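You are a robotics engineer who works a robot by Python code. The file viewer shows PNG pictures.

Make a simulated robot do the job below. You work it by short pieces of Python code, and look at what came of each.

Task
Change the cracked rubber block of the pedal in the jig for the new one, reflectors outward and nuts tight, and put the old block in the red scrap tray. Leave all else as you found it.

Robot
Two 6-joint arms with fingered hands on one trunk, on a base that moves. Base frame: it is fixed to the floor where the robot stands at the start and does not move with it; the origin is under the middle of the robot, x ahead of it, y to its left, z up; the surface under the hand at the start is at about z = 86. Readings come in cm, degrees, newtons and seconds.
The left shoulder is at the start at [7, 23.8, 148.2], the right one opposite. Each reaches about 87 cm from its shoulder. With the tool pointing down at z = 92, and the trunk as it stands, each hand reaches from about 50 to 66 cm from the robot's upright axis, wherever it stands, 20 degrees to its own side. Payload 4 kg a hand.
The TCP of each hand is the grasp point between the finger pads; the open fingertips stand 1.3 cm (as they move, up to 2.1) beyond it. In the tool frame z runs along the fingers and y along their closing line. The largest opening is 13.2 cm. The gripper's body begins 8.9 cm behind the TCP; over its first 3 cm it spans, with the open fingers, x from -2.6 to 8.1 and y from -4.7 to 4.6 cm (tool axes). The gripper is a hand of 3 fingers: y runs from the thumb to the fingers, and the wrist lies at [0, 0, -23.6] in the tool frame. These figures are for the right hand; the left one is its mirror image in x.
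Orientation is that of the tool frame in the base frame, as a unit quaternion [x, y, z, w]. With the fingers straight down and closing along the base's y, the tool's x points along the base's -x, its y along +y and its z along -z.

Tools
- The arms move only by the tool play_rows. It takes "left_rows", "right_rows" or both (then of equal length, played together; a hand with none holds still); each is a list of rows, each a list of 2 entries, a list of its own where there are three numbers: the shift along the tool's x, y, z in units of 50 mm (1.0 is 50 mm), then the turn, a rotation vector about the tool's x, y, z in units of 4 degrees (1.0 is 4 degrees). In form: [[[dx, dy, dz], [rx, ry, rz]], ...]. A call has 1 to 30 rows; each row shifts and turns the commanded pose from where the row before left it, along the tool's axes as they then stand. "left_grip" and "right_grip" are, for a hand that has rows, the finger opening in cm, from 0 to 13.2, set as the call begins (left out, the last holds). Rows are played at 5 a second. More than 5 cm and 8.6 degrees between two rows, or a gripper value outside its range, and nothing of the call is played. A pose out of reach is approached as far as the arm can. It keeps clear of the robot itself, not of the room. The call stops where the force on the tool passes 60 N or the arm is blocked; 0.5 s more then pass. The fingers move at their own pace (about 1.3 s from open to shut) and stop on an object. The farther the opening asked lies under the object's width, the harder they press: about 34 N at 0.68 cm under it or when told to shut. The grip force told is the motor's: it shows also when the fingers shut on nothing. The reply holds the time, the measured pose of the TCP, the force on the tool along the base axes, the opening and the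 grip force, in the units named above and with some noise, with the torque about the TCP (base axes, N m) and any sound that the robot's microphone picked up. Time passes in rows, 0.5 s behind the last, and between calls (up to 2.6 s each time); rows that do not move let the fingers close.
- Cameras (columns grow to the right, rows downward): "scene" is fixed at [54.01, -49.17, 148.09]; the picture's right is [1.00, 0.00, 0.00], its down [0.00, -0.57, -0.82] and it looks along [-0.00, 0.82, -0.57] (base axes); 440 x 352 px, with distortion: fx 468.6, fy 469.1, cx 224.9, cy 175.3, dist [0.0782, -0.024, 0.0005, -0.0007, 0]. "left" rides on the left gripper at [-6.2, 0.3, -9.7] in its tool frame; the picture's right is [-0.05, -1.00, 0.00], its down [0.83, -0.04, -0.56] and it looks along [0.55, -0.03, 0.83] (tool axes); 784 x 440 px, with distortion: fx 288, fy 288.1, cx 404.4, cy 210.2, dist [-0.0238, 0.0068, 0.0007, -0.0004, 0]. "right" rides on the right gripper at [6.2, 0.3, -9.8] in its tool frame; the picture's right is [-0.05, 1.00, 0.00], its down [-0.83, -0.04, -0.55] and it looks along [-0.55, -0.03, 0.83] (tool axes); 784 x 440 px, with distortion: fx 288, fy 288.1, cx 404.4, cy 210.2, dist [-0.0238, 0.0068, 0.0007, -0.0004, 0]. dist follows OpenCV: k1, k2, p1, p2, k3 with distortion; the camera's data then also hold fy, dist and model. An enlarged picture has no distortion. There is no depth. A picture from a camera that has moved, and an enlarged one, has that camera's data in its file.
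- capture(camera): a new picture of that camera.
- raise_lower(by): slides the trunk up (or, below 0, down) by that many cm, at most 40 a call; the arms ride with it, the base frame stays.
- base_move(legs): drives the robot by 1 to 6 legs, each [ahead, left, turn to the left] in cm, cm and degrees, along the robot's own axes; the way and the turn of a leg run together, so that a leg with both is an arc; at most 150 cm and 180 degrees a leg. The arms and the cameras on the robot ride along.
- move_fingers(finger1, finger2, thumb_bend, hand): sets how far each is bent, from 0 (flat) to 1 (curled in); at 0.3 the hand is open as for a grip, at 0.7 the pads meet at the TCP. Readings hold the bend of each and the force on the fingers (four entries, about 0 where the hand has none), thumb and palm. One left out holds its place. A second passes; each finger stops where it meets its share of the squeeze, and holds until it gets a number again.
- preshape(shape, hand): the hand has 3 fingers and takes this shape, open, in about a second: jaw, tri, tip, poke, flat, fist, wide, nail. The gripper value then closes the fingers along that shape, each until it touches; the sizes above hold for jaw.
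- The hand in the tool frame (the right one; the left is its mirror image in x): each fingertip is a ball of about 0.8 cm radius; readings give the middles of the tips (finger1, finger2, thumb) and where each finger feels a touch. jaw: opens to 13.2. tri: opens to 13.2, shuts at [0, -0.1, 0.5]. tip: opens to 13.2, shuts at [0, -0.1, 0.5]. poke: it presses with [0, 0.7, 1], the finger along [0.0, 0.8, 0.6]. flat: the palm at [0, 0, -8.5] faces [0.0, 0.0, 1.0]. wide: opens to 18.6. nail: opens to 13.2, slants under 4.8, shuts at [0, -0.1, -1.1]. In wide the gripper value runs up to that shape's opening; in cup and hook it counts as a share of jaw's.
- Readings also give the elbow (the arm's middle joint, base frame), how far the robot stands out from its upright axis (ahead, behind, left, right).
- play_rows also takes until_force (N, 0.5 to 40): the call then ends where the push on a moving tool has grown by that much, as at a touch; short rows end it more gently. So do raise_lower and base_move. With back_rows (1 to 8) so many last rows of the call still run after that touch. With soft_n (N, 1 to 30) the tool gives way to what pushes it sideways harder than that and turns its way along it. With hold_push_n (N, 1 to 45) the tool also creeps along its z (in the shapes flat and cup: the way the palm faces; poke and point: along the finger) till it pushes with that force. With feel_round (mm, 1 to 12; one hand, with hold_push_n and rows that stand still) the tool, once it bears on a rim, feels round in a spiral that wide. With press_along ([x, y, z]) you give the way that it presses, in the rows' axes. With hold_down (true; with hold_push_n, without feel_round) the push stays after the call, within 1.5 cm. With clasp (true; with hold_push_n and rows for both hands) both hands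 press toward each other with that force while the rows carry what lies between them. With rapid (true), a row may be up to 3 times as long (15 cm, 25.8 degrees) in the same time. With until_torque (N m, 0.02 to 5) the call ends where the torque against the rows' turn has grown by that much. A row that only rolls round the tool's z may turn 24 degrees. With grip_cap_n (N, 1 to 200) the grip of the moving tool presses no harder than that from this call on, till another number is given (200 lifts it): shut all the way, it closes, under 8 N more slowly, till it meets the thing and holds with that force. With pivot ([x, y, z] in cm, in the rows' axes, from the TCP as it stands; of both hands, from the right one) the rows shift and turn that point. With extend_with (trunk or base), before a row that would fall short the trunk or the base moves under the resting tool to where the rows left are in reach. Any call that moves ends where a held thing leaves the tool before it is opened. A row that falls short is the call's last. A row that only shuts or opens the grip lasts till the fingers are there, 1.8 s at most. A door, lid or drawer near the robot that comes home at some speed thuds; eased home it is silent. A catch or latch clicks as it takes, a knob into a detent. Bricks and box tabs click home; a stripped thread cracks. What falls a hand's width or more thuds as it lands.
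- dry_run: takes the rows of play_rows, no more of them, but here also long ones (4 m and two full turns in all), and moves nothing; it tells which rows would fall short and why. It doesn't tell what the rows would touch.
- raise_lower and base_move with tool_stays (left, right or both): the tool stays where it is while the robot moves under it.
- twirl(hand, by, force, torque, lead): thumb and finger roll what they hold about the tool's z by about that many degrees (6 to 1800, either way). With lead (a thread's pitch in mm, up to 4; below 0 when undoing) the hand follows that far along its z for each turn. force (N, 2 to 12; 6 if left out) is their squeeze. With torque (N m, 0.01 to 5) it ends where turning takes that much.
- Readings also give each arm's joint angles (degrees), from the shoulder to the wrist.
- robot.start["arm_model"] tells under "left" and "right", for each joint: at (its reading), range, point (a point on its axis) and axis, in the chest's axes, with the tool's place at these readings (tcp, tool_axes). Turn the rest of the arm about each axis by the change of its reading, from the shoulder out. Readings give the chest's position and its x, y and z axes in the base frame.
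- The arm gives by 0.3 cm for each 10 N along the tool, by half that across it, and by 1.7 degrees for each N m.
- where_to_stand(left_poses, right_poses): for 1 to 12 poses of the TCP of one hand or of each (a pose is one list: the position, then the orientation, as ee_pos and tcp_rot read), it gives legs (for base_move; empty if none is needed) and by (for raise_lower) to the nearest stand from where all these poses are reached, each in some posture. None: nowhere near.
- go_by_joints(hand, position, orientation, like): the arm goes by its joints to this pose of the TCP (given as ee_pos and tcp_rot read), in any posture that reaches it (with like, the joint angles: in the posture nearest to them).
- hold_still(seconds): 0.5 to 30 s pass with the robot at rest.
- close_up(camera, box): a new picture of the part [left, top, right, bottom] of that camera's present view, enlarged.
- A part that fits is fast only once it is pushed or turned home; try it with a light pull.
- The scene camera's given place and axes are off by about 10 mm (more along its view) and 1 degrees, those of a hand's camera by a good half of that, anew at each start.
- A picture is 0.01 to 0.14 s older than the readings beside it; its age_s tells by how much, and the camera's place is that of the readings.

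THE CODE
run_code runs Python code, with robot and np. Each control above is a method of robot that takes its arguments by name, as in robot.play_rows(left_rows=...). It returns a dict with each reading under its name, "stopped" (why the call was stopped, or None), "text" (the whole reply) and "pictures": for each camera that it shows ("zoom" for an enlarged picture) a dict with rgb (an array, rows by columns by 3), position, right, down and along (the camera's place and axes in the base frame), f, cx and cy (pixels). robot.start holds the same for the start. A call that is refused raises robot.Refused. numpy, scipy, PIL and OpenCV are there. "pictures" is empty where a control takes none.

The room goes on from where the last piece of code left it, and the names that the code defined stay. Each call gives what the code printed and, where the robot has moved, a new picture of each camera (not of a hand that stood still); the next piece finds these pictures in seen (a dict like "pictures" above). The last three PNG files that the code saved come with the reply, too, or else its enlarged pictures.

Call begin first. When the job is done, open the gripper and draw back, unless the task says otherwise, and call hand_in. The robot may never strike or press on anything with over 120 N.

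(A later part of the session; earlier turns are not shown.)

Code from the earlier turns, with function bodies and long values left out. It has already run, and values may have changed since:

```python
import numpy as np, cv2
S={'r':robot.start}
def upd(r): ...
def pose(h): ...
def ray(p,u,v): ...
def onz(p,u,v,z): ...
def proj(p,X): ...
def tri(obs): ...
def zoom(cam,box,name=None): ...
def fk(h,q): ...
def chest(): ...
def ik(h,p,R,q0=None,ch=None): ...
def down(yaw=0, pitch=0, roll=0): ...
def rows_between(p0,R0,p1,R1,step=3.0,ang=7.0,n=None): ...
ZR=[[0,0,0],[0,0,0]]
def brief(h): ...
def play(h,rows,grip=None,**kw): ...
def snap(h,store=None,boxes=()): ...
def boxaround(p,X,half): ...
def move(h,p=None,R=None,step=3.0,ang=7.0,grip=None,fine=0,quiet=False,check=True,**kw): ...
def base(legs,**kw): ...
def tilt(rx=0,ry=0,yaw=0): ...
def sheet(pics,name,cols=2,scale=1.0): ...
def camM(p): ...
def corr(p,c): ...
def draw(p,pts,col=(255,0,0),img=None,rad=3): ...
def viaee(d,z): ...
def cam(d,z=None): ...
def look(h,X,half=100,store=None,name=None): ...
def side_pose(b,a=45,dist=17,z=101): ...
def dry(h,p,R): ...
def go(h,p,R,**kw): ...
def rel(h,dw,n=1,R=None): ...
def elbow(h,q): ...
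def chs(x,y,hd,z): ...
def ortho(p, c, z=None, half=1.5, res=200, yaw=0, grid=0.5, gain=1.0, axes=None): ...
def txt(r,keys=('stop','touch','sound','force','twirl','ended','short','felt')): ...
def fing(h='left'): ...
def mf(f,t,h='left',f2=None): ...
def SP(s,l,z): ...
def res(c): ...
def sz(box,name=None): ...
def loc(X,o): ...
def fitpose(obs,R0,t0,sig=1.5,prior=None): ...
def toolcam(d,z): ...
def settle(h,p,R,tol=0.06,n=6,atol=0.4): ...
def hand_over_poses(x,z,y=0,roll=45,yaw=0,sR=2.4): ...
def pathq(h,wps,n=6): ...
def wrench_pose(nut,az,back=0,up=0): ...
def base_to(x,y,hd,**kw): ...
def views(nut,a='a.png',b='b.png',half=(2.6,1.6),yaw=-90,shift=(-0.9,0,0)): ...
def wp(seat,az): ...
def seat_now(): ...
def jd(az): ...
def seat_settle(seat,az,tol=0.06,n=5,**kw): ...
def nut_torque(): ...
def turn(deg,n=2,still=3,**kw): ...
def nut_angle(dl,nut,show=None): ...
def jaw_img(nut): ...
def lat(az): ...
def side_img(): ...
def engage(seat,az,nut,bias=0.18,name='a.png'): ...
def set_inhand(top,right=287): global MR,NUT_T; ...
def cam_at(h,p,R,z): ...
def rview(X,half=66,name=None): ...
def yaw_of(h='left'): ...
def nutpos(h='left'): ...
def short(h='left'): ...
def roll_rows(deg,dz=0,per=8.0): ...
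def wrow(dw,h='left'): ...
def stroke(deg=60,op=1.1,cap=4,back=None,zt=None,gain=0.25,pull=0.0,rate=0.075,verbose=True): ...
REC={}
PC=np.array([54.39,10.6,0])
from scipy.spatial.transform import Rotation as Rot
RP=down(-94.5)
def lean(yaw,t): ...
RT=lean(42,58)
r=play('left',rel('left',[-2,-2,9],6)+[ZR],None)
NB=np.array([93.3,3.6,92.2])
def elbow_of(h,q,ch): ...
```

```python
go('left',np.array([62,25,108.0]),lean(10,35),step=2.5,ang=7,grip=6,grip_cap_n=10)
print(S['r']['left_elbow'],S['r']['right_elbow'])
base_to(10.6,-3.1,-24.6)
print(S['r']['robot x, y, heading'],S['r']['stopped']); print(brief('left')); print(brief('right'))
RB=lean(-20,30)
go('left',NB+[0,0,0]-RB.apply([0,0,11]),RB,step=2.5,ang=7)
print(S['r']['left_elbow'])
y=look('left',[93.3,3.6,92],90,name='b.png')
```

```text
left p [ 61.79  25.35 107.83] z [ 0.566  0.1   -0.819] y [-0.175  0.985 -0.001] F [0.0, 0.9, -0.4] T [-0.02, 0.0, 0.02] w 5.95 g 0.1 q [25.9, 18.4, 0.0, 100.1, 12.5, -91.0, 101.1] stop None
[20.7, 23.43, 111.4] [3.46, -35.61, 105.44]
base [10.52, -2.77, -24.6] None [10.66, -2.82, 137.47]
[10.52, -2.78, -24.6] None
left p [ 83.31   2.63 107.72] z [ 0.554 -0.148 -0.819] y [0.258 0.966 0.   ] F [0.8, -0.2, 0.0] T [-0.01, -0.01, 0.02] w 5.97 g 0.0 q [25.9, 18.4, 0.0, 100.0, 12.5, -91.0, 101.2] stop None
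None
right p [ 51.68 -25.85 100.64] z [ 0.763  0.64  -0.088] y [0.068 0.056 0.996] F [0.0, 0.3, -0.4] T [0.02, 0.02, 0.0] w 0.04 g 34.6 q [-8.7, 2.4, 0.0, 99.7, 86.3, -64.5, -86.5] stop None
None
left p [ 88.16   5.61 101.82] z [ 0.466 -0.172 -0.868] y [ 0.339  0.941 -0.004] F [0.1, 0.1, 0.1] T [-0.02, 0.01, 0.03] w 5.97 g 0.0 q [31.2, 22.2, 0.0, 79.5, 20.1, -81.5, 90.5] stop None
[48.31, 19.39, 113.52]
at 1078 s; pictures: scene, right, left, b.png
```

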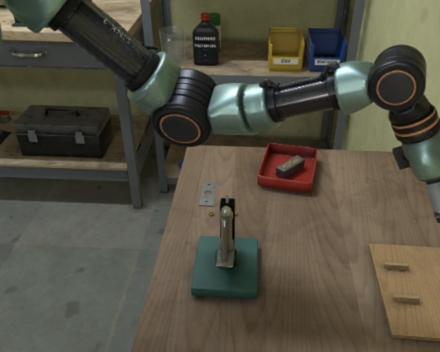

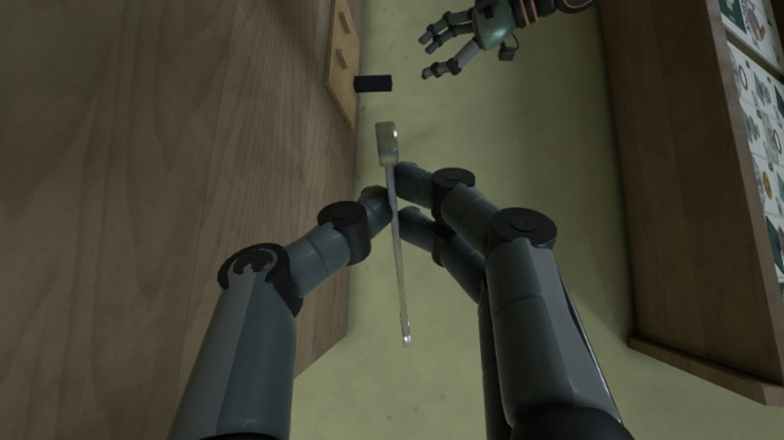

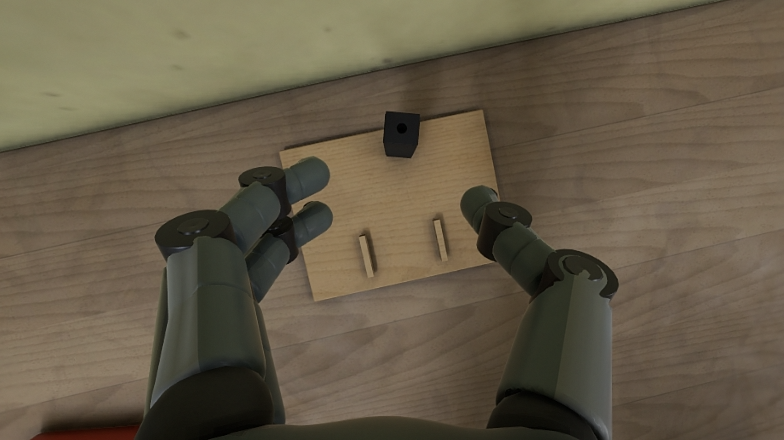

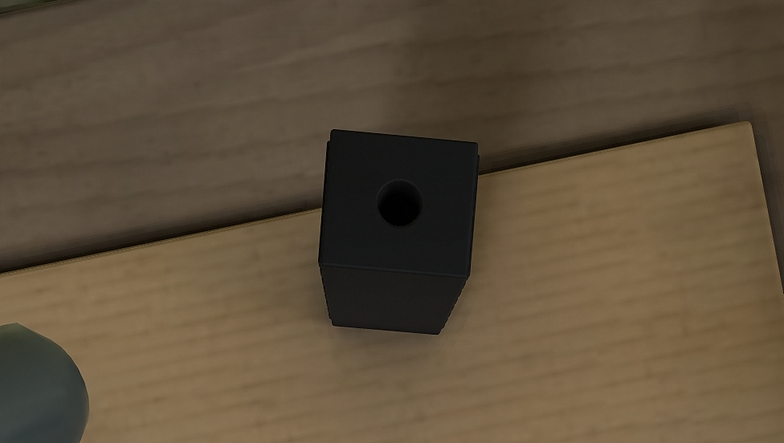

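```python
pz=cam(y,0)
for zz in (94.2,94.4,94.6):
    P=np.array([onz(pz,*uv,zz) for uv in [(331,130),(478,142),(470,277),(319,263)]])
    print(zz,np.round(P[:,:2],2).tolist(),'hole',np.round(onz(pz,399,203,zz),2),'w',np.round([np.linalg.norm(P[i]-P[(i+1)%4]) for i in range(4)],2),
      'az',np.round([np.degrees(np.arctan2(*(P[i]-P[j])[1::-1])) for i,j in [(0,1),(3,2),(0,3),(1,2)]],1))
print([np.round(onz(pz,*uv,86.9),2) for uv in [(332,326),(440,335)]])
yA=y
go('left',NB-RB.apply([0,0,5.5]),RB,step=1.5,ang=7,grip=5)
y=look('left',[93.3,3.6,93.3],90,name='b.png')
print(S['r']['left_elbow'])
```

```text
94.2 [[94.56, 4.29], [93.7, 2.09], [91.69, 2.85], [92.61, 5.11]] hole [93.15  3.59 94.2 ] w [2.36 2.15 2.44 2.11] az [ 68.7  67.8 -22.8 -20.6]
94.4 [[94.5, 4.3], [93.65, 2.13], [91.66, 2.87], [92.57, 5.11]] hole [93.1   3.61 94.4 ] w [2.34 2.13 2.42 2.09] az [ 68.7  67.8 -22.8 -20.6]
94.6 [[94.45, 4.32], [93.61, 2.16], [91.64, 2.9], [92.54, 5.12]] hole [93.06  3.63 94.6 ] w [2.31 2.1  2.39 2.07] az [ 68.7  67.8 -22.8 -20.6]
[array([92.53,  5.08, 86.9 ]), array([91.65,  2.87, 86.9 ])]
left p [90.62  4.59 97.03] z [ 0.475 -0.172 -0.863] y [0.341 0.94  0.001] F [0.7, 0.6, -0.2] T [0.0, -0.01, 0.0] w 4.95 g 0.0 q [34.4, 18.9, 0.0, 66.2, 17.4, -71.3, 87.0] stop None
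[48.99, 17.18, 114.1]
at 1080 s; pictures: scene, left, b.png
```

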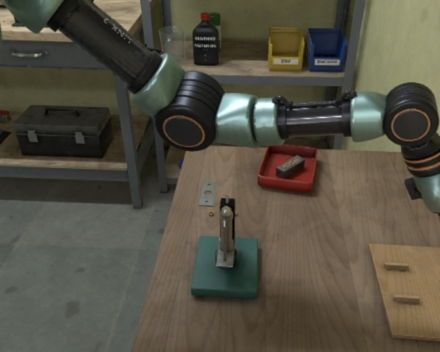

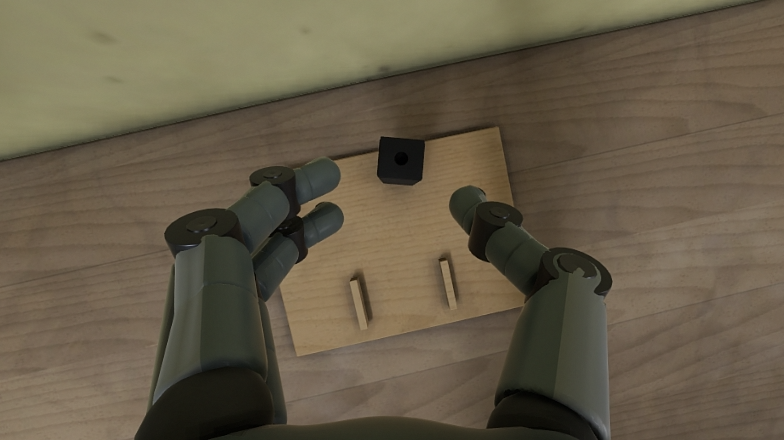

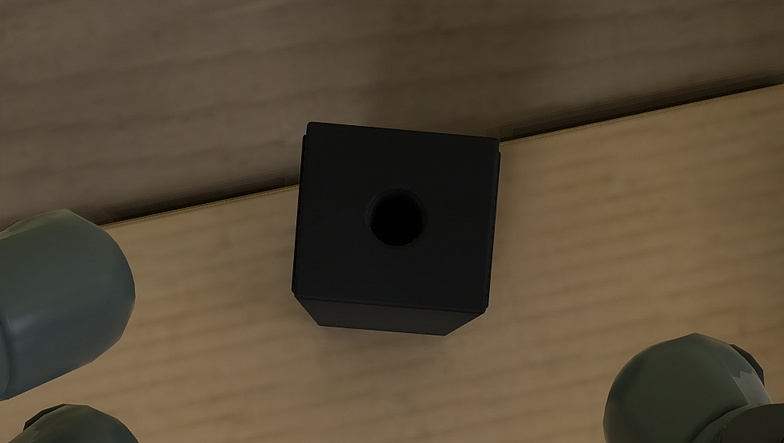

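```python
pz=cam(y,0)
for zz in (94.2,94.4):
    P=np.array([onz(pz,*uv,zz) for uv in [(308,121),(499,138),(487,313),(292,297)]])
    print(zz,np.round(P[:,:2],2).tolist(),'hole',np.round(onz(pz,396,217,zz),2),'w',np.round([np.linalg.norm(P[i]-P[(i+1)%4]) for i in range(4)],2),
      'az',np.round([np.degrees(np.arctan2(*(P[i]-P[j])[1::-1])) for i,j in [(0,1),(3,2),(0,3),(1,2)]],1))
print(tri([(cam(yA,0),399,203),(pz,396,217)]))
NBc=(onz(pz,396,217,94.35)+np.array([93.11,3.61,94.35]))/2
print(NBc)
RB=lean(-21.7,30)
BT=np.array([0,-0.03,0.45])   # middle of the finger balls in the tool frame
tp=np.r_[NBc[:2],92.3]-RB.apply(BT)
go('left',tp-RB.apply([0,0,4]),RB,step=1.0,grip=4.4)
go('left',tp,RB,step=0.6,until_force=3)
settle('left',tp,RB)
y=look('left',[93.1,3.6,93.3],110,name='b.png')
x=rview([93.1,3.6,92],40,'a.png')
```

```text
94.2 [[94.69, 4.26], [93.81, 2.07], [91.8, 2.85], [92.7, 5.1]] hole [93.26  3.58 94.2 ] w [2.36 2.16 2.42 2.16] az [ 68.1  68.1 -22.8 -21.1]
94.4 [[94.65, 4.27], [93.78, 2.11], [91.8, 2.87], [92.69, 5.09]] hole [93.24  3.59 94.4 ] w [2.33 2.13 2.39 2.13] az [ 68.1  68.1 -22.8 -21.1]
(array([93.39106234,  3.49053755, 93.02420998]), [0.01, 0.01])
[93.17694457  3.59879214 94.35      ]
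left p [91.02  4.19 96.17] z [ 0.467 -0.188 -0.864] y [ 0.372  0.928 -0.001] F [0.0, 0.1, 0.8] T [0.01, 0.02, 0.03] w 4.29 g 0.0 q [35.3, 18.7, 0.0, 63.1, 18.4, -69.4, 84.0] stop None
left p [92.97  3.85 92.59] z [ 0.467 -0.188 -0.864] y [ 0.372  0.928 -0.001] F [-0.3, -1.0, 0.0] T [0.0, 0.0, -0.02] w 4.37 g 0.0 q [40.6, 16.9, 0.0, 48.2, 17.6, -60.1, 80.3] stop None
left p [93.    3.67 92.82] z [ 0.464 -0.187 -0.866] y [ 0.371  0.929 -0.002] F [0.0, -0.8, 1.3] T [0.0, 0.03, -0.03] w 4.37 g 0.1 q [41.1, 16.7, 0.0, 47.6, 17.5, -60.2, 80.3] stop None
at 1086 s; pictures: scene, left, b.png, a.png
```

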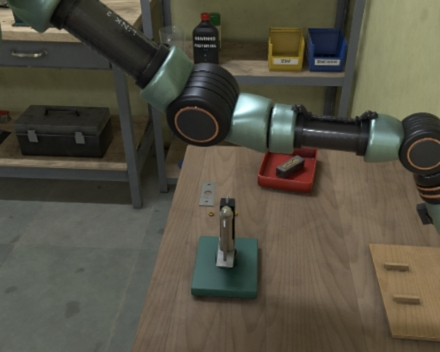

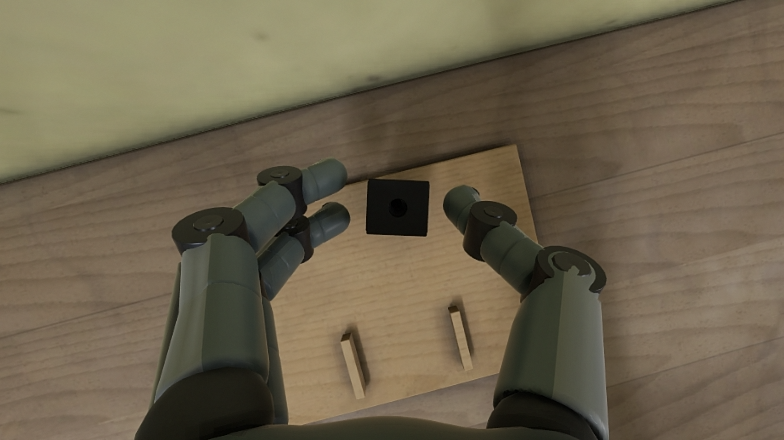

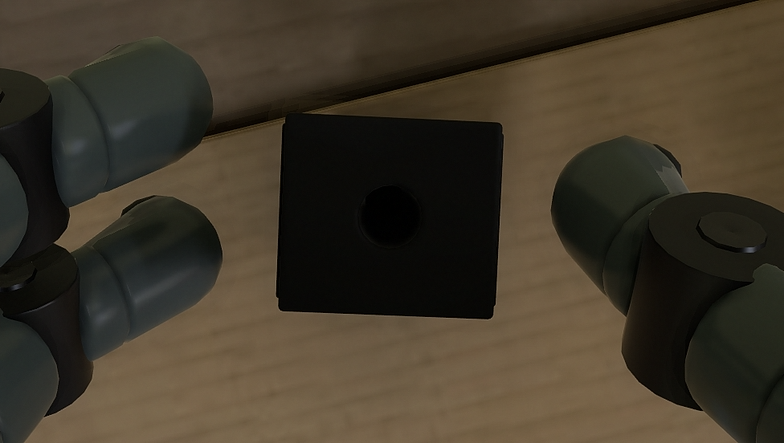

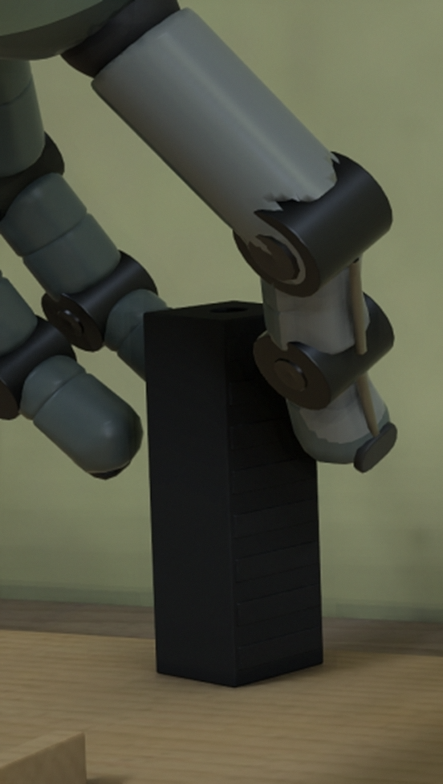

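```python
pz=cam(y,0)
P=np.array([onz(pz,*uv,94.35) for uv in [(285,113),(503,122),(493,320),(278,311)]])
c=P.mean(0); print(np.round(c,2),np.round([np.linalg.norm(P[i]-P[(i+1)%4]) for i in range(4)],2),np.round([np.degrees(np.arctan2(*(P[i]-P[j])[1::-1])) for i,j in [(0,1),(3,2),(0,3),(1,2)]],1))
bm=y['p']+y['R'].apply(BT); e=np.r_[c[:2]-bm[:2],0]; print('ball mid',bm,'err',e)
if np.linalg.norm(e)>0.08:
    r=play('left',[wrow(e),ZR,ZR],None)
r=play('left',[ZR]*3,3.2,grip_cap_n=3)
r=play('left',[ZR]*6,0,grip_cap_n=3)
print(fing('left'))
r=play('left',[ZR]*4,0,grip_cap_n=12)
print(fing('left')); print(brief('left'))
y=look('left',[93.1,3.6,93.3],110,name='b.png')
x=rview([93.1,3.6,92],40,'a.png')
```

```text
[93.22  3.6  94.35] [2.37 2.18 2.36 2.16] [ 68.5  68.  -21.7 -21.9]
ball mid [93.19747999  3.56788808 92.43034301] err [0.02183881 0.03160088 0.        ]
  w 2.06 g 2.9 tips [[-1.2, 1.83, 0.49], [1.25, 1.81, 0.5], [-0.06, -1.88, 0.4]] ff [1.7, 1.8, 0.0, 0.0, 3.6, 0.0] touch ['left_touch: [[-1.01, 1.19, 0.52], [1.12, 1.21, 0.53], [0.01, -1.25, 0.42]]'] []
None
  w 1.93 g 11.8 tips [[-1.17, 1.66, 0.54], [1.26, 1.68, 0.54], [-0.06, -1.88, 0.4]] ff [5.6, 5.7, 0.1, 0.0, 11.4, 0.0] touch ['left_touch: [[-1.02, 1.16, 0.4], [1.09, 1.08, 0.53], [0.01, -1.26, 0.38]]'] []
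None
left p [93.01  3.68 92.81] z [ 0.464 -0.187 -0.866] y [ 0.371  0.929 -0.002] F [0.0, -0.1, 0.1] T [0.03, 0.0, -0.01] w 1.93 g 11.8 q [41.1, 16.7, 0.0, 47.6, 17.5, -60.2, 80.3] stop None
None
at 1091 s; pictures: scene, left, b.png, a.png
```

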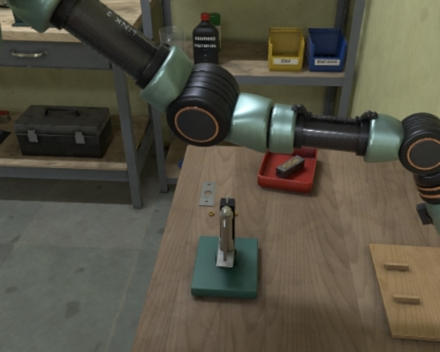

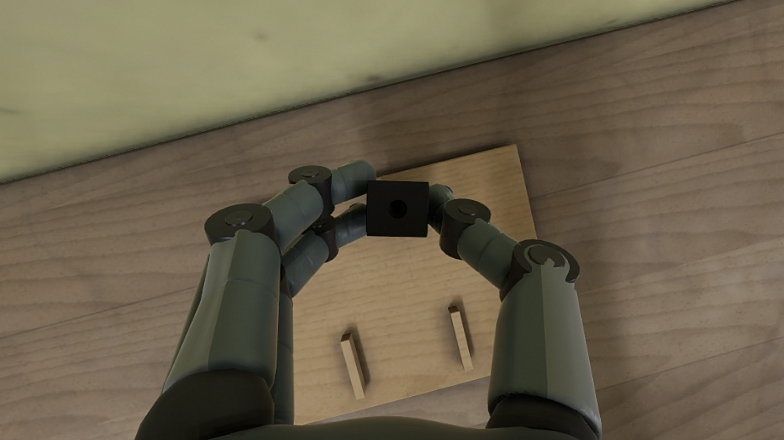

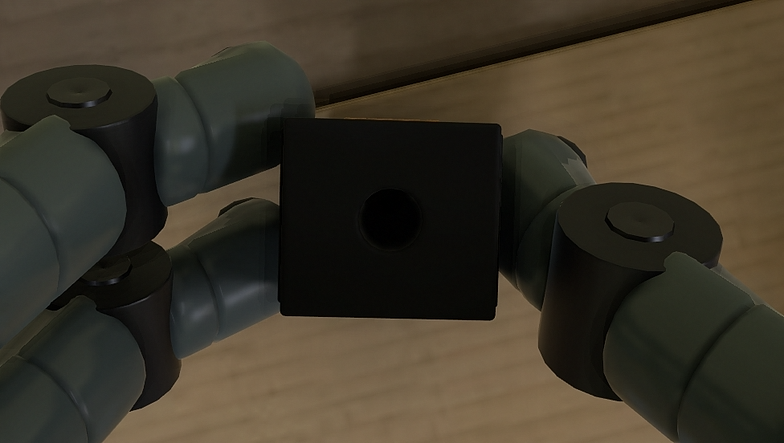

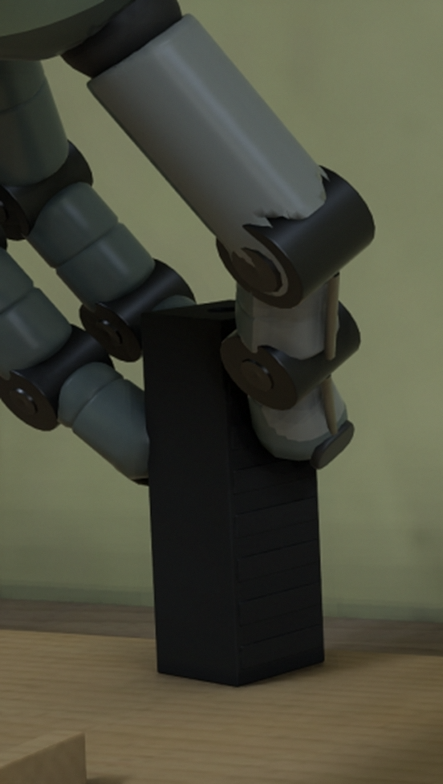

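```python
p,R=pose('left')
BLK_b=R.inv().apply(np.array([93.22,3.6,86.87])-p)     # bottom centre in the tool frame
BLK_R=R.inv()*Rot.from_euler('z',-21.8,degrees=True)     # block frame: x = reflector normal, z = up
print(BLK_b)
REC['new_pick_img']=y
r=play('left',rel('left',[0,0,3],6)+[ZR],None)
print(fing('left'))
y=look('left',pose('left')[0]+[0.2,-0.08,0.5],110,name='b.png')
go('left',np.array([83,3,109.0]),lean(-15,30),step=2,ang=6)
upd(robot.raise_lower(by=9.8,tool_stays='both')); print(S['r']['chest position'], S['r']['stopped'])
base_to(-2.1,-10.65,0.2)
print(brief('left')); print(brief('right'))
y=look('left',pose('left')[0]+[0.2,0.0,0.5],110,name='c.png')
```

```text
[2.77173058 0.00873208 5.25863417]
  w 1.93 g 11.6 tips [[-1.17, 1.66, 0.54], [1.26, 1.68, 0.54], [-0.06, -1.88, 0.4]] ff [5.7, 5.5, 0.1, 0.0, 11.4, 0.0] touch ['left_touch: [[-1.0, 1.19, 0.46], [1.05, 1.12, 0.5], [-0.03, -1.29, 0.42]]'] []
None
left p [ 83.36   3.04 109.1 ] z [ 0.481 -0.124 -0.868] y [0.257 0.966 0.005] F [0.2, 0.3, -0.2] T [0.0, 0.01, -0.02] w 1.93 g 11.8 q [30.6, 18.6, 0.0, 97.2, 13.6, -98.1, 99.9] stop None
[10.59, -2.85, 146.99] None
base [-1.93, -10.87, 0.6] None [-1.74, -10.32, 147.03]
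left p [ 61.29  25.9  109.03] z [ 0.492  0.092 -0.866] y [-0.178  0.984  0.004] F [0.5, 0.8, -0.8] T [-0.02, 0.01, -0.01] w 1.95 g 12.6 q [22.8, 16.6, 0.0, 90.4, 11.5, -83.5, 99.1] stop None
None
right p [ 44.94 -13.76 100.82] z [ 0.415  0.906 -0.09 ] y [0.039 0.081 0.996] F [0.5, 0.0, -1.6] T [0.02, -0.01, 0.01] w 0.04 g 34.2 q [-4.8, 1.8, 0.0, 78.0, 94.2, -64.7, -106.2] stop None
None
at 1103 s; pictures: scene, right, left, b.png, c.png
```

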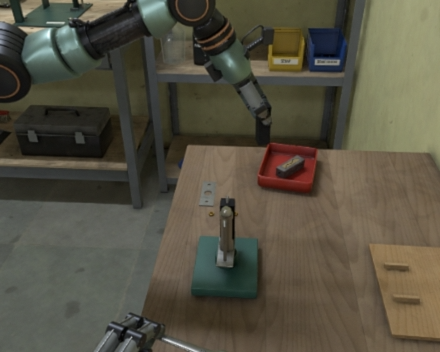

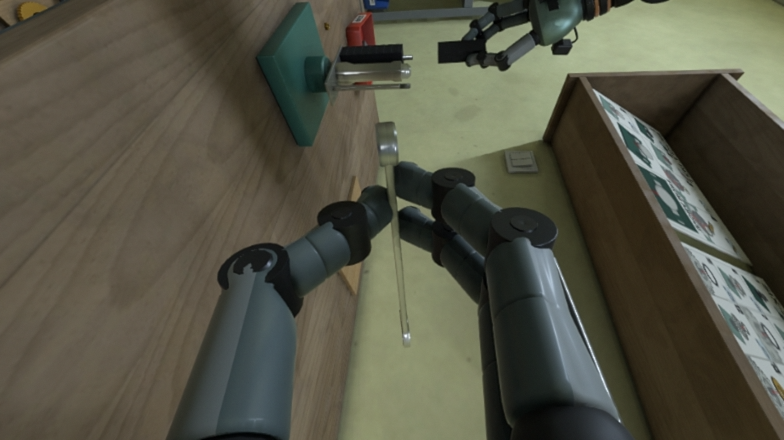

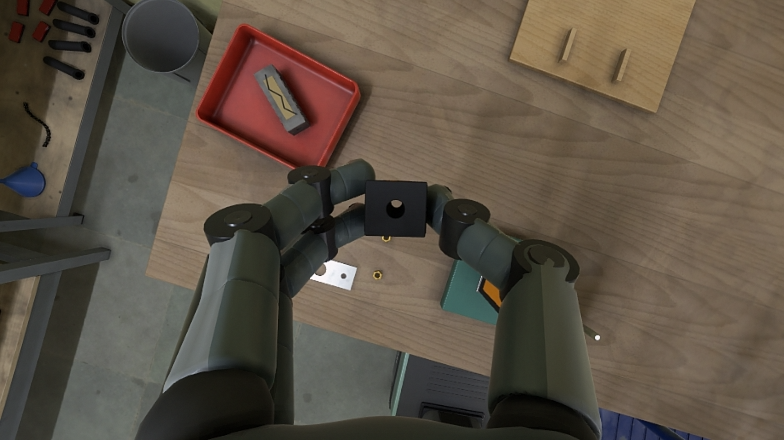

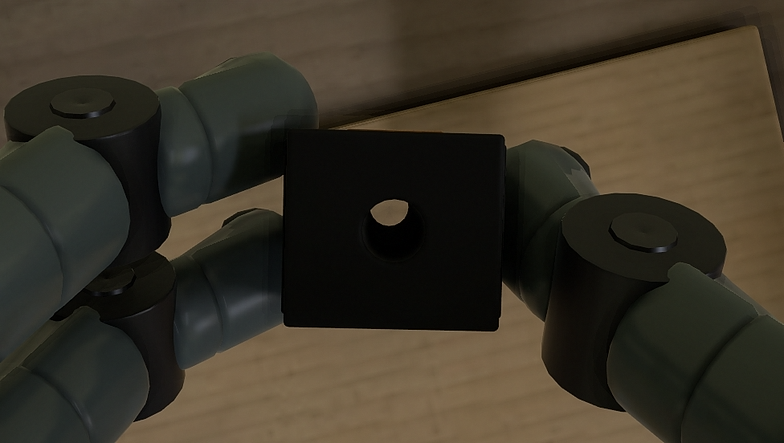

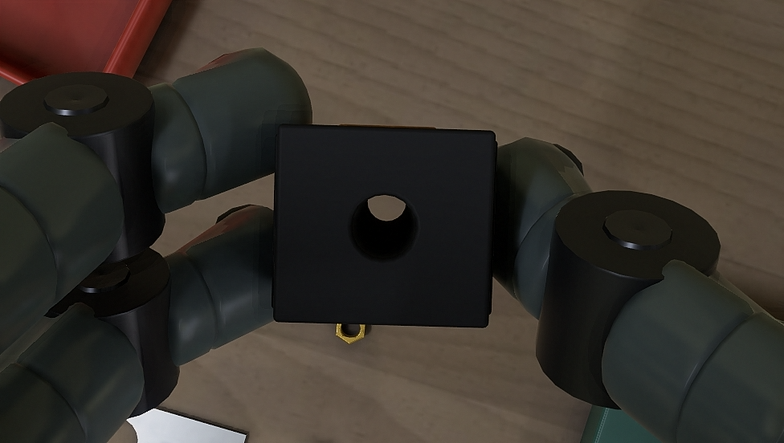

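```python
from scipy.optimize import least_squares
def fit_block(y,corners,hole_top,hole_bot):
    pz=cam(y,0); p,R=y['p'],y['R']
    M=np.array([[1.07,1.19,7.5],[1.07,-1.19,7.5],[-1.07,-1.19,7.5],[-1.07,1.19,7.5],[0,0,7.5],[0,0,0]])
    obs=np.array(list(corners)+[hole_top,hole_bot],float)
    def f(x):
        Rb=Rot.from_rotvec(x[3:6])*BLK_R; b=BLK_b+x[:3]
        W=p+R.apply(b+Rb.apply(M*[x[6],x[7],1]))
        w=np.array([1,1,1,1,1,2])[:,None]
        return np.r_[((proj(pz,W)-obs)*w).ravel(), x[:3]/0.1, x[3:6]/0.03,(x[6]-1)/0.03,(x[7]-1)/0.03]
    s=least_squares(f,np.r_[np.zeros(6),1,1])
    print('fit',np.round(s.x[:3],2),np.round(np.degrees(s.x[3:6]),1),np.round(s.x[6:],3),np.round(s.fun[:12],1))
    return BLK_b+s.x[:3],Rot.from_rotvec(s.x[3:6])*BLK_R
Bb,BR=fit_block(y,[(277,125),(496,130),(488,327),(273,322)],(384,227),(386,202))
def block_pose(X,az=-94.5):
    R=Rot.from_euler('z',az,degrees=True)*BR.inv()
    return np.array(X)-R.apply(Bb),R
def block_now():
    p,R=pose('left'); Rb=R*BR
    x=Rb.apply([1,0,0])
    return p+R.apply(Bb),np.round(Rb.apply([0,0,1]),3),round(np.degrees(np.arctan2(x[1],x[0])),1)
tp,Rp=block_pose([54.15,11.5,103.0])
go('left',np.array([57,18,109.0]),lean(-55,30),step=2,ang=6)
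go('left',tp,Rp,step=2,ang=6)
print(block_now())
y=look('left',[54.15,7.5,99.7],120,name='b.png')
x=rview(PC+[0,0,101],100,'a.png')
```

```text
fit [-0.04 -0.05  0.02] [ 0.4 -0.7 -1.3] [1.006 0.994] [-0.  -0.6 -0.7  0.8  0.8  0.2  0.1 -0.  -0.2 -0.3 -0.1  0. ]
left p [ 56.95  17.92 108.99] z [ 0.286 -0.413 -0.865] y [ 0.821  0.571 -0.002] F [-0.6, 0.1, -0.3] T [-0.02, 0.0, -0.01] w 1.95 g 11.3 q [24.3, 21.8, 0.0, 86.1, 46.2, -93.0, 38.0] stop None
left p [ 54.2   11.65 108.89] z [-0.035 -0.486 -0.873] y [ 0.995 -0.094  0.013] F [0.4, 0.0, -0.3] T [0.02, 0.04, 0.01] w 1.95 g 12.5 q [32.5, 12.8, 0.0, 76.0, 42.5, -110.0, 1.2] stop None
(array([ 54.2167188 ,  11.45931732, 102.9458993 ]), array([ 0.002, -0.003,  1.   ]), np.float64(-94.5))
at 1108 s; pictures: scene, left, b.png, a.png
```

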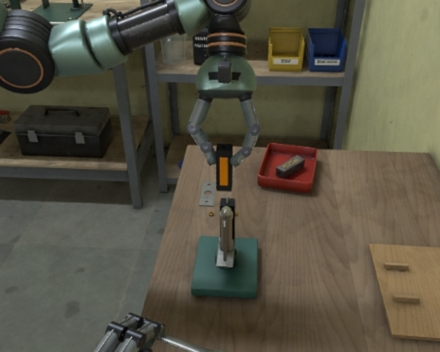

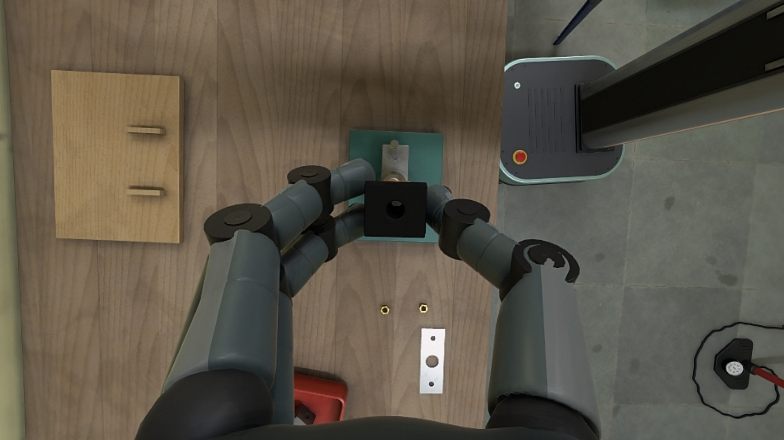

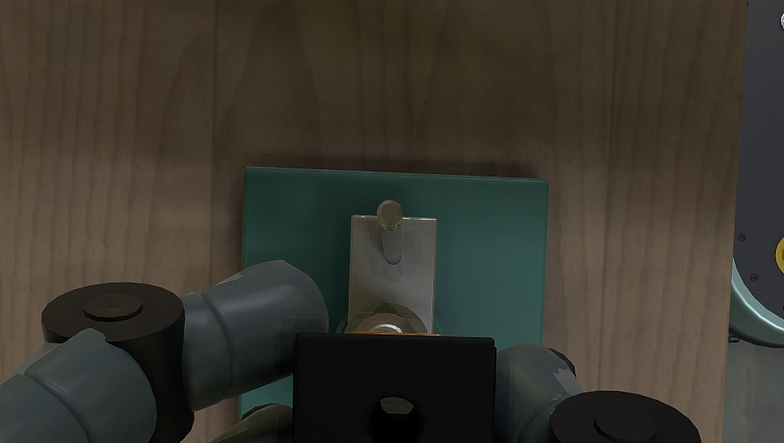

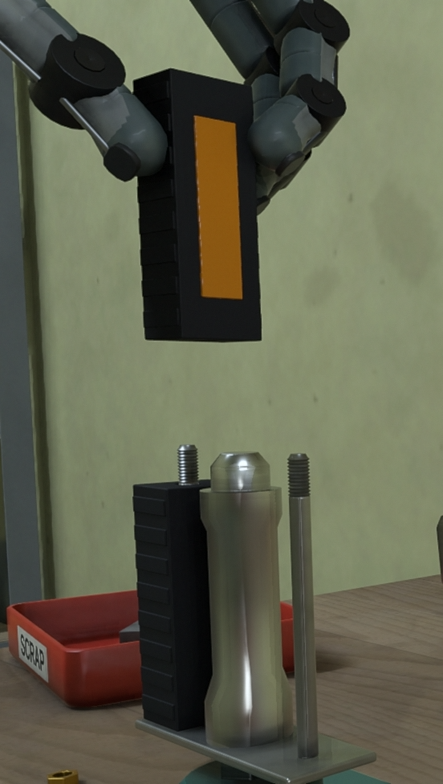

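```python
pz=cam(y,0)
rt=onz(pz,390,212,99.73); print(rt, 'rod foot',onz(pz,393,258,91.1))
print('lower plate edge',[np.round(onz(pz,*uv,91.05),2) for uv in [(352,215),(437,218),(349,330),(433,330)]])
tp,Rp=block_pose([rt[0],rt[1],100.4])
go('left',tp+[0,0,2],Rp,step=1.2)
go('left',tp,Rp,step=0.6,until_force=3)
settle('left',tp,Rp)
print(block_now())
y=look('left',block_now()[0],66,name='b.png')
x=rview(np.r_[rt[:2],100],50,'a.png')
z=sz([196,180,256,228],'c.png')
```

```text
[54.16258785  7.2506878  99.73      ] rod foot [54.13292648  7.32764654 91.1       ]
lower plate edge [array([55.38,  5.89, 91.05]), array([52.65,  6.11, 91.05]), array([55.68,  9.57, 91.05]), array([52.95,  9.7 , 91.05])]
left p [ 54.06   7.61 108.65] z [-0.033 -0.487 -0.873] y [ 0.996 -0.091  0.014] F [-0.3, 0.0, -0.3] T [0.02, 0.0, -0.01] w 1.95 g 12.3 q [31.3, 7.3, 0.0, 78.3, 37.7, -109.8, 3.2] stop None
left p [ 54.09   7.45 105.93] z [-0.033 -0.487 -0.873] y [ 0.996 -0.091  0.014] F [0.2, -0.1, -0.6] T [0.03, -0.02, 0.03] w 1.95 g 12.0 q [30.5, 6.8, 0.0, 75.2, 36.6, -106.7, 0.9] stop None
left p [ 54.21   7.55 106.37] z [-0.038 -0.492 -0.87 ] y [ 0.995 -0.1    0.013] F [-0.5, -0.1, -1.6] T [0.01, 0.0, 0.0] w 1.95 g 11.2 q [31.1, 7.1, 0.0, 74.5, 37.1, -106.8, 0.3] stop None
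(array([ 54.22370953,   7.31456553, 100.42749589]), array([0.002, 0.005, 1.   ]), np.float64(-94.9))
at 1115 s; pictures: scene, left, b.png, a.png, c.png
```

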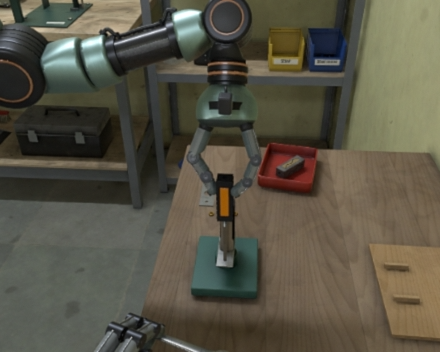

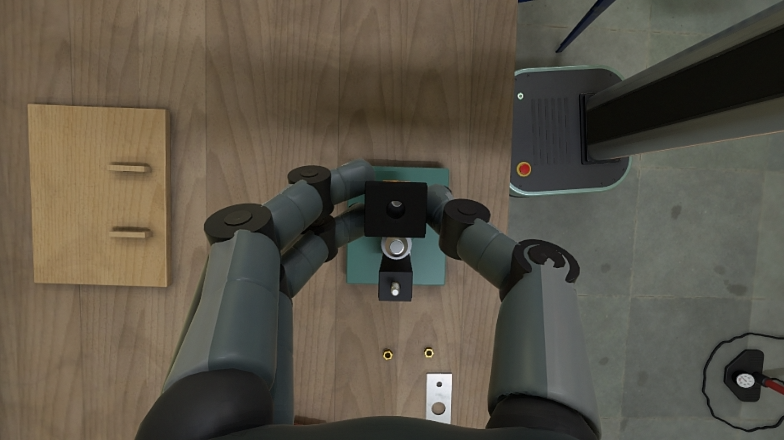

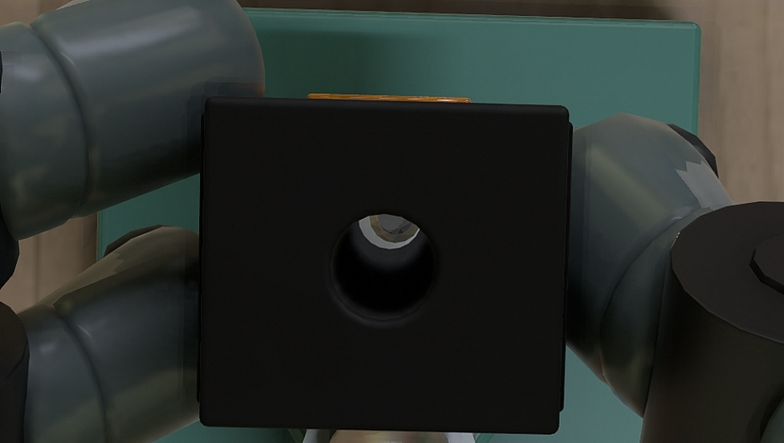

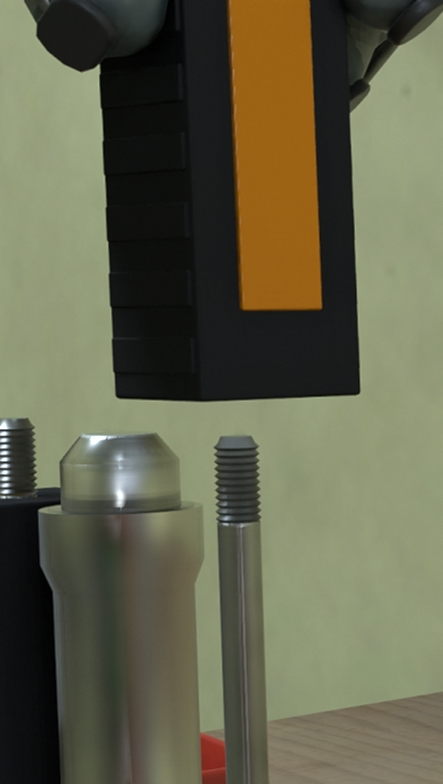

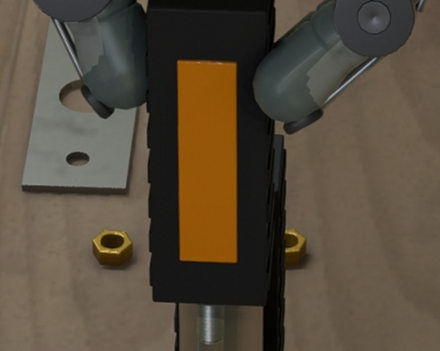

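```python
r=play('left',[wrow([-0.03,0,0])]+rel('left',[0,0,-2.0],12)+[ZR]*2,None,until_force=3)
print(block_now(),brief('left'))
x=rview(np.r_[rt[:2],98],70,'c.png')
if not r['stopped']:
    r=play('left',rel('left',[0,0,-6.3],21)+[ZR]*2,None,until_force=4)
    print(block_now(),brief('left'))
y=look('left',block_now()[0]+[0,0,7.5],90,name='b.png')
x=rview(PC+[0,0,95],90,'a.png')
```

```text
left p [ 54.23   7.58 104.26] z [-0.035 -0.493 -0.87 ] y [ 0.995 -0.1    0.016] F [-0.1, 0.4, -0.4] T [0.0, -0.02, 0.0] w 1.94 g 11.7 q [30.6, 6.8, 0.0, 71.8, 36.3, -104.1, -1.6] stop None
(array([54.2601138 ,  7.34373696, 98.31758926]), array([-0.001,  0.005,  1.   ]), np.float64(-94.8)) None
STOPPED stopped in row 19 (left hand): the force on the tool changed by as much as was asked; the commanded pose now lies on the row's line, as far along as the tool got
left p [54.24  7.46 99.17] z [-0.035 -0.493 -0.87 ] y [ 0.995 -0.1    0.016] F [-0.4, -0.2, -1.3] T [0.04, -0.04, -0.03] w 2.0 g 12.4 q [30.2, 6.3, 0.0, 63.1, 34.9, -96.5, -6.7] stop stopped in row 19 (left hand): the force on the tool changed by as much as was asked; the commanded pose now lies on the row's line, as far along as the tool got
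(array([54.2701138 ,  7.22373696, 93.22758926]), array([-0.001,  0.005,  1.   ]), np.float64(-94.8)) None
at 1124 s; pictures: scene, left, c.png, b.png, a.png
```

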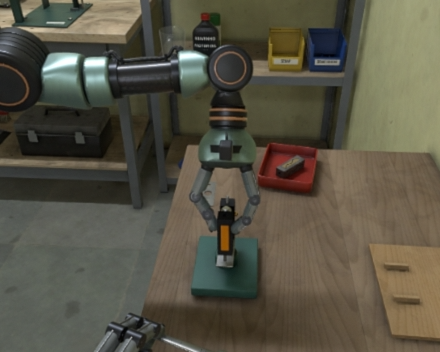

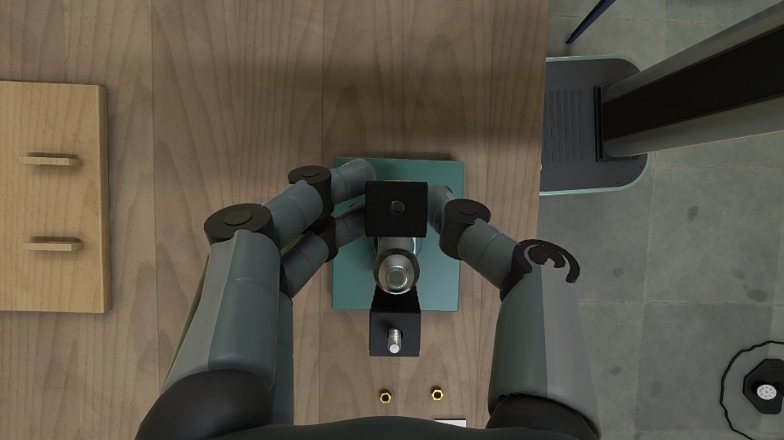

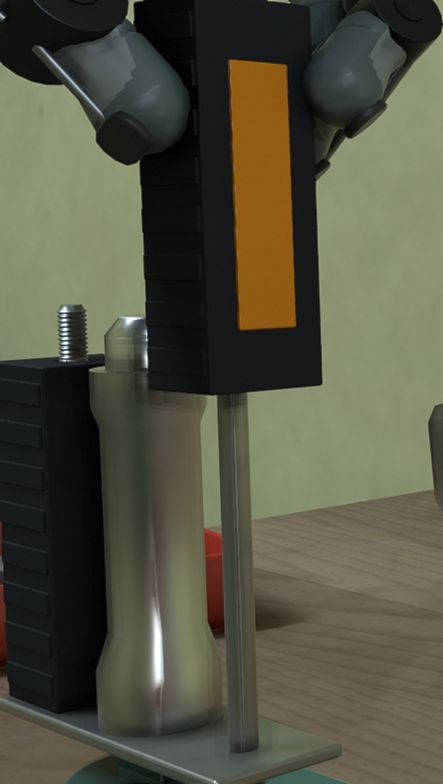

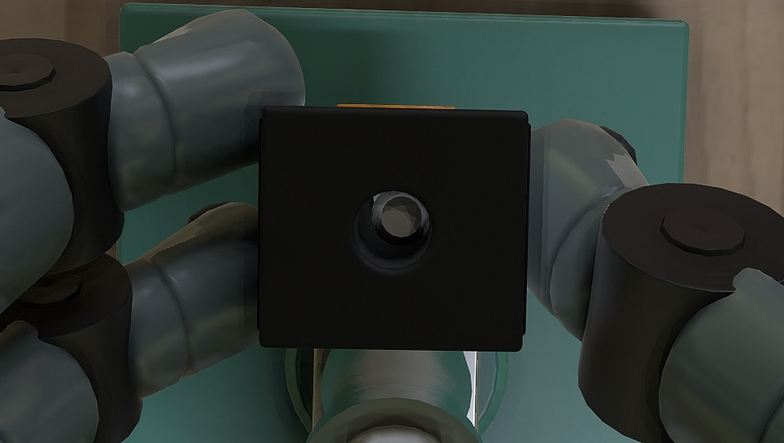

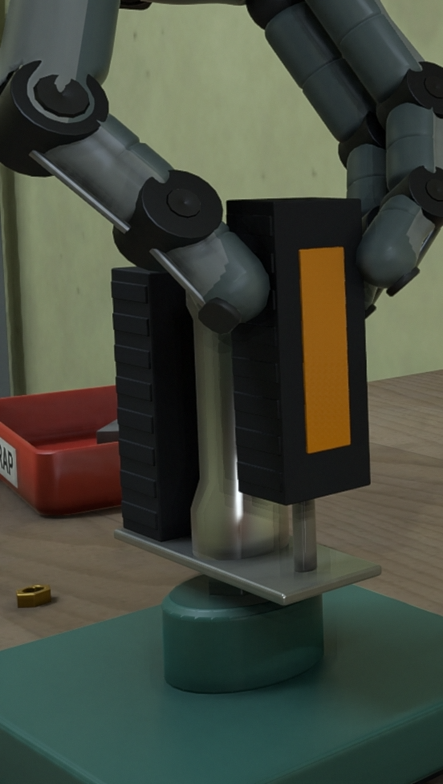

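```python
r=play('left',[wrow([-0.07,-0.03,0]),ZR]+rel('left',[0,0,-2.6],18),None,until_force=4)
print(block_now(),brief('left'),fing('left'))
y=look('left',block_now()[0]+[0,0,7.5],90,name='b.png')
x=rview(PC+[0,0,95],90,'a.png')
```

```text
STOPPED stopped in row 19 (left hand): the force on the tool changed by as much as was asked; the commanded pose now lies on the row's line, as far along as the tool got
left p [54.29  7.44 96.96] z [-0.035 -0.493 -0.87 ] y [ 0.995 -0.1    0.016] F [-0.2, 0.3, 1.8] T [0.0, -0.02, 0.01] w 2.0 g 12.5 q [30.4, 5.9, 0.0, 58.9, 34.4, -93.2, -8.9] stop stopped in row 19 (left hand): the force on the tool changed by as much as was asked; the commanded pose now lies on the row's line, as far along as the tool got
  w 2.0 g 12.5 tips [[-1.26, 1.71, 0.56], [1.26, 1.68, 0.54], [0.02, -1.96, 0.47]] ff [6.2, 5.7, 0.1, 0.0, 12.1, 0.0] touch ['left_touch: [[-1.03, 1.2, 0.37], [1.08, 1.13, 0.52], [-0.04, -1.25, 0.46]]'] []
(array([54.3201138 ,  7.20373696, 91.01758926]), array([-0.001,  0.005,  1.   ]), np.float64(-94.8)) None None
at 1130 s; pictures: scene, left, b.png, a.png
```

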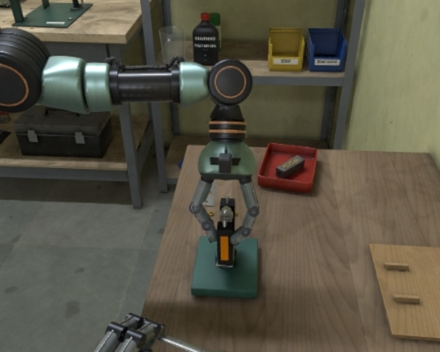

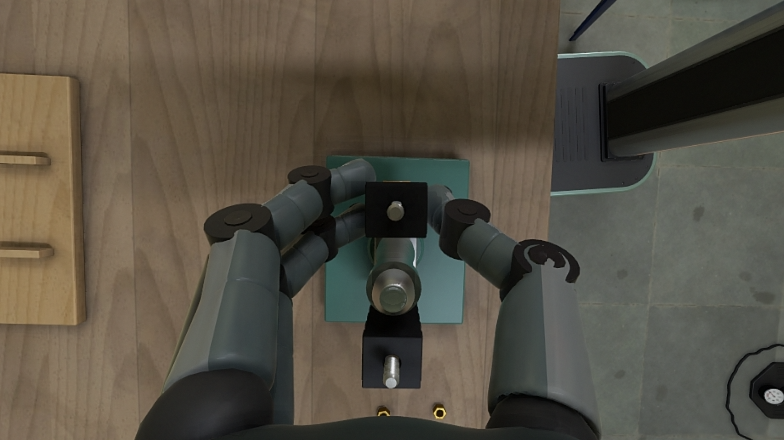

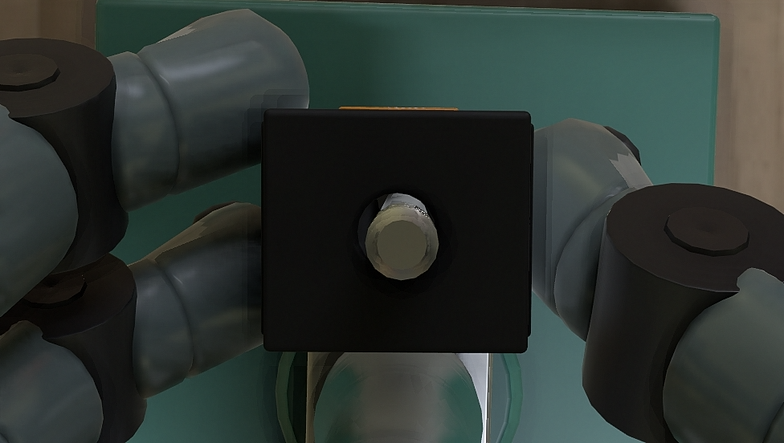

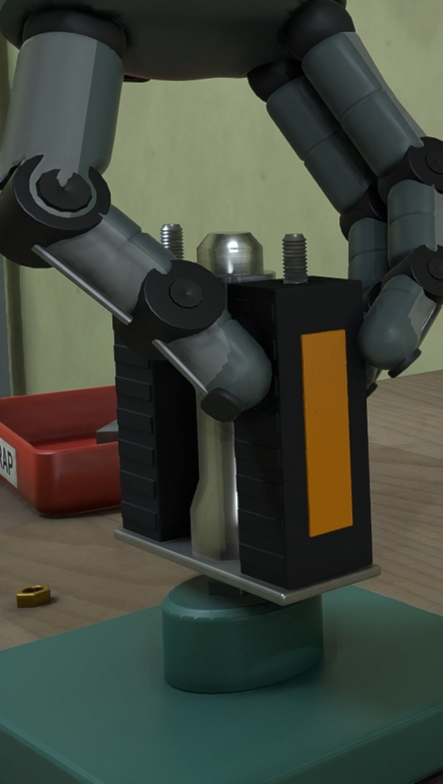

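```python
r=play('left',[ZR]*3,0,grip_cap_n=2)
r=play('left',[ZR]*4,4.6)
r=play('left',rel('left',[0,0,7.5],8)+[ZR],None,until_force=4)
print(brief('left'))
y=look('left',PC+[0,0,98.6],110,name='c.png')
x=rview(PC+[0,0,95],90,'a.png')
go('left',np.array([52,28,104.0]),RP,step=2.5,ang=6)
upd(robot.preshape(shape='nail',hand='left'))
NT=np.array([0,-0.1,0])
pp,Rpp=REC['plate_put'][0]
go('left',pp+[0,0,8],RP,step=2.5,grip=3.8,grip_cap_n=5)
go('left',pp+[0,0,2],RP,step=1.5)
settle('left',pp+[0,0,2],RP)
y=look('left',pp,200,name='b.png')
```

```text
left p [ 54.11   7.72 104.64] z [-0.037 -0.491 -0.87 ] y [ 0.995 -0.1    0.015] F [-0.9, 0.0, 0.3] T [-0.02, -0.01, 0.03] w 4.55 g 0.1 q [30.3, 7.0, 0.0, 72.6, 36.6, -104.6, -1.3] stop None
None
left p [ 52.09  27.78 104.18] z [ 0.004 -0.004 -1.   ] y [ 0.997 -0.072  0.004] F [0.3, -0.1, 0.3] T [0.03, 0.04, 0.02] w 4.55 g 0.1 q [26.8, 20.1, 0.0, 79.2, 18.8, -106.4, -8.6] stop None
left p [50.68 33.5  93.69] z [-0.003  0.    -1.   ] y [ 0.997 -0.083 -0.003] F [0.5, 0.0, 0.8] T [-0.01, -0.01, 0.0] w 5.14 g 0.1 q [25.6, 22.8, 0.0, 59.9, 20.4, -87.5, -16.6] stop None
left p [51.02 33.24 87.8 ] z [-0.004  0.002 -1.   ] y [ 0.997 -0.083 -0.004] F [0.6, 0.6, -1.1] T [0.03, 0.01, 0.03] w 3.79 g 0.0 q [30.4, 19.7, 0.0, 42.4, 17.4, -75.0, -20.2] stop None
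left p [50.9  33.33 87.97] z [-0.006  0.    -1.   ] y [ 0.997 -0.081 -0.006] F [-1.5, -0.5, 0.2] T [0.0, -0.01, 0.02] w 3.79 g 0.1 q [30.1, 20.0, 0.0, 43.1, 17.6, -75.6, -20.2] stop None
at 1146 s; pictures: scene, left, c.png, a.png, b.png
```

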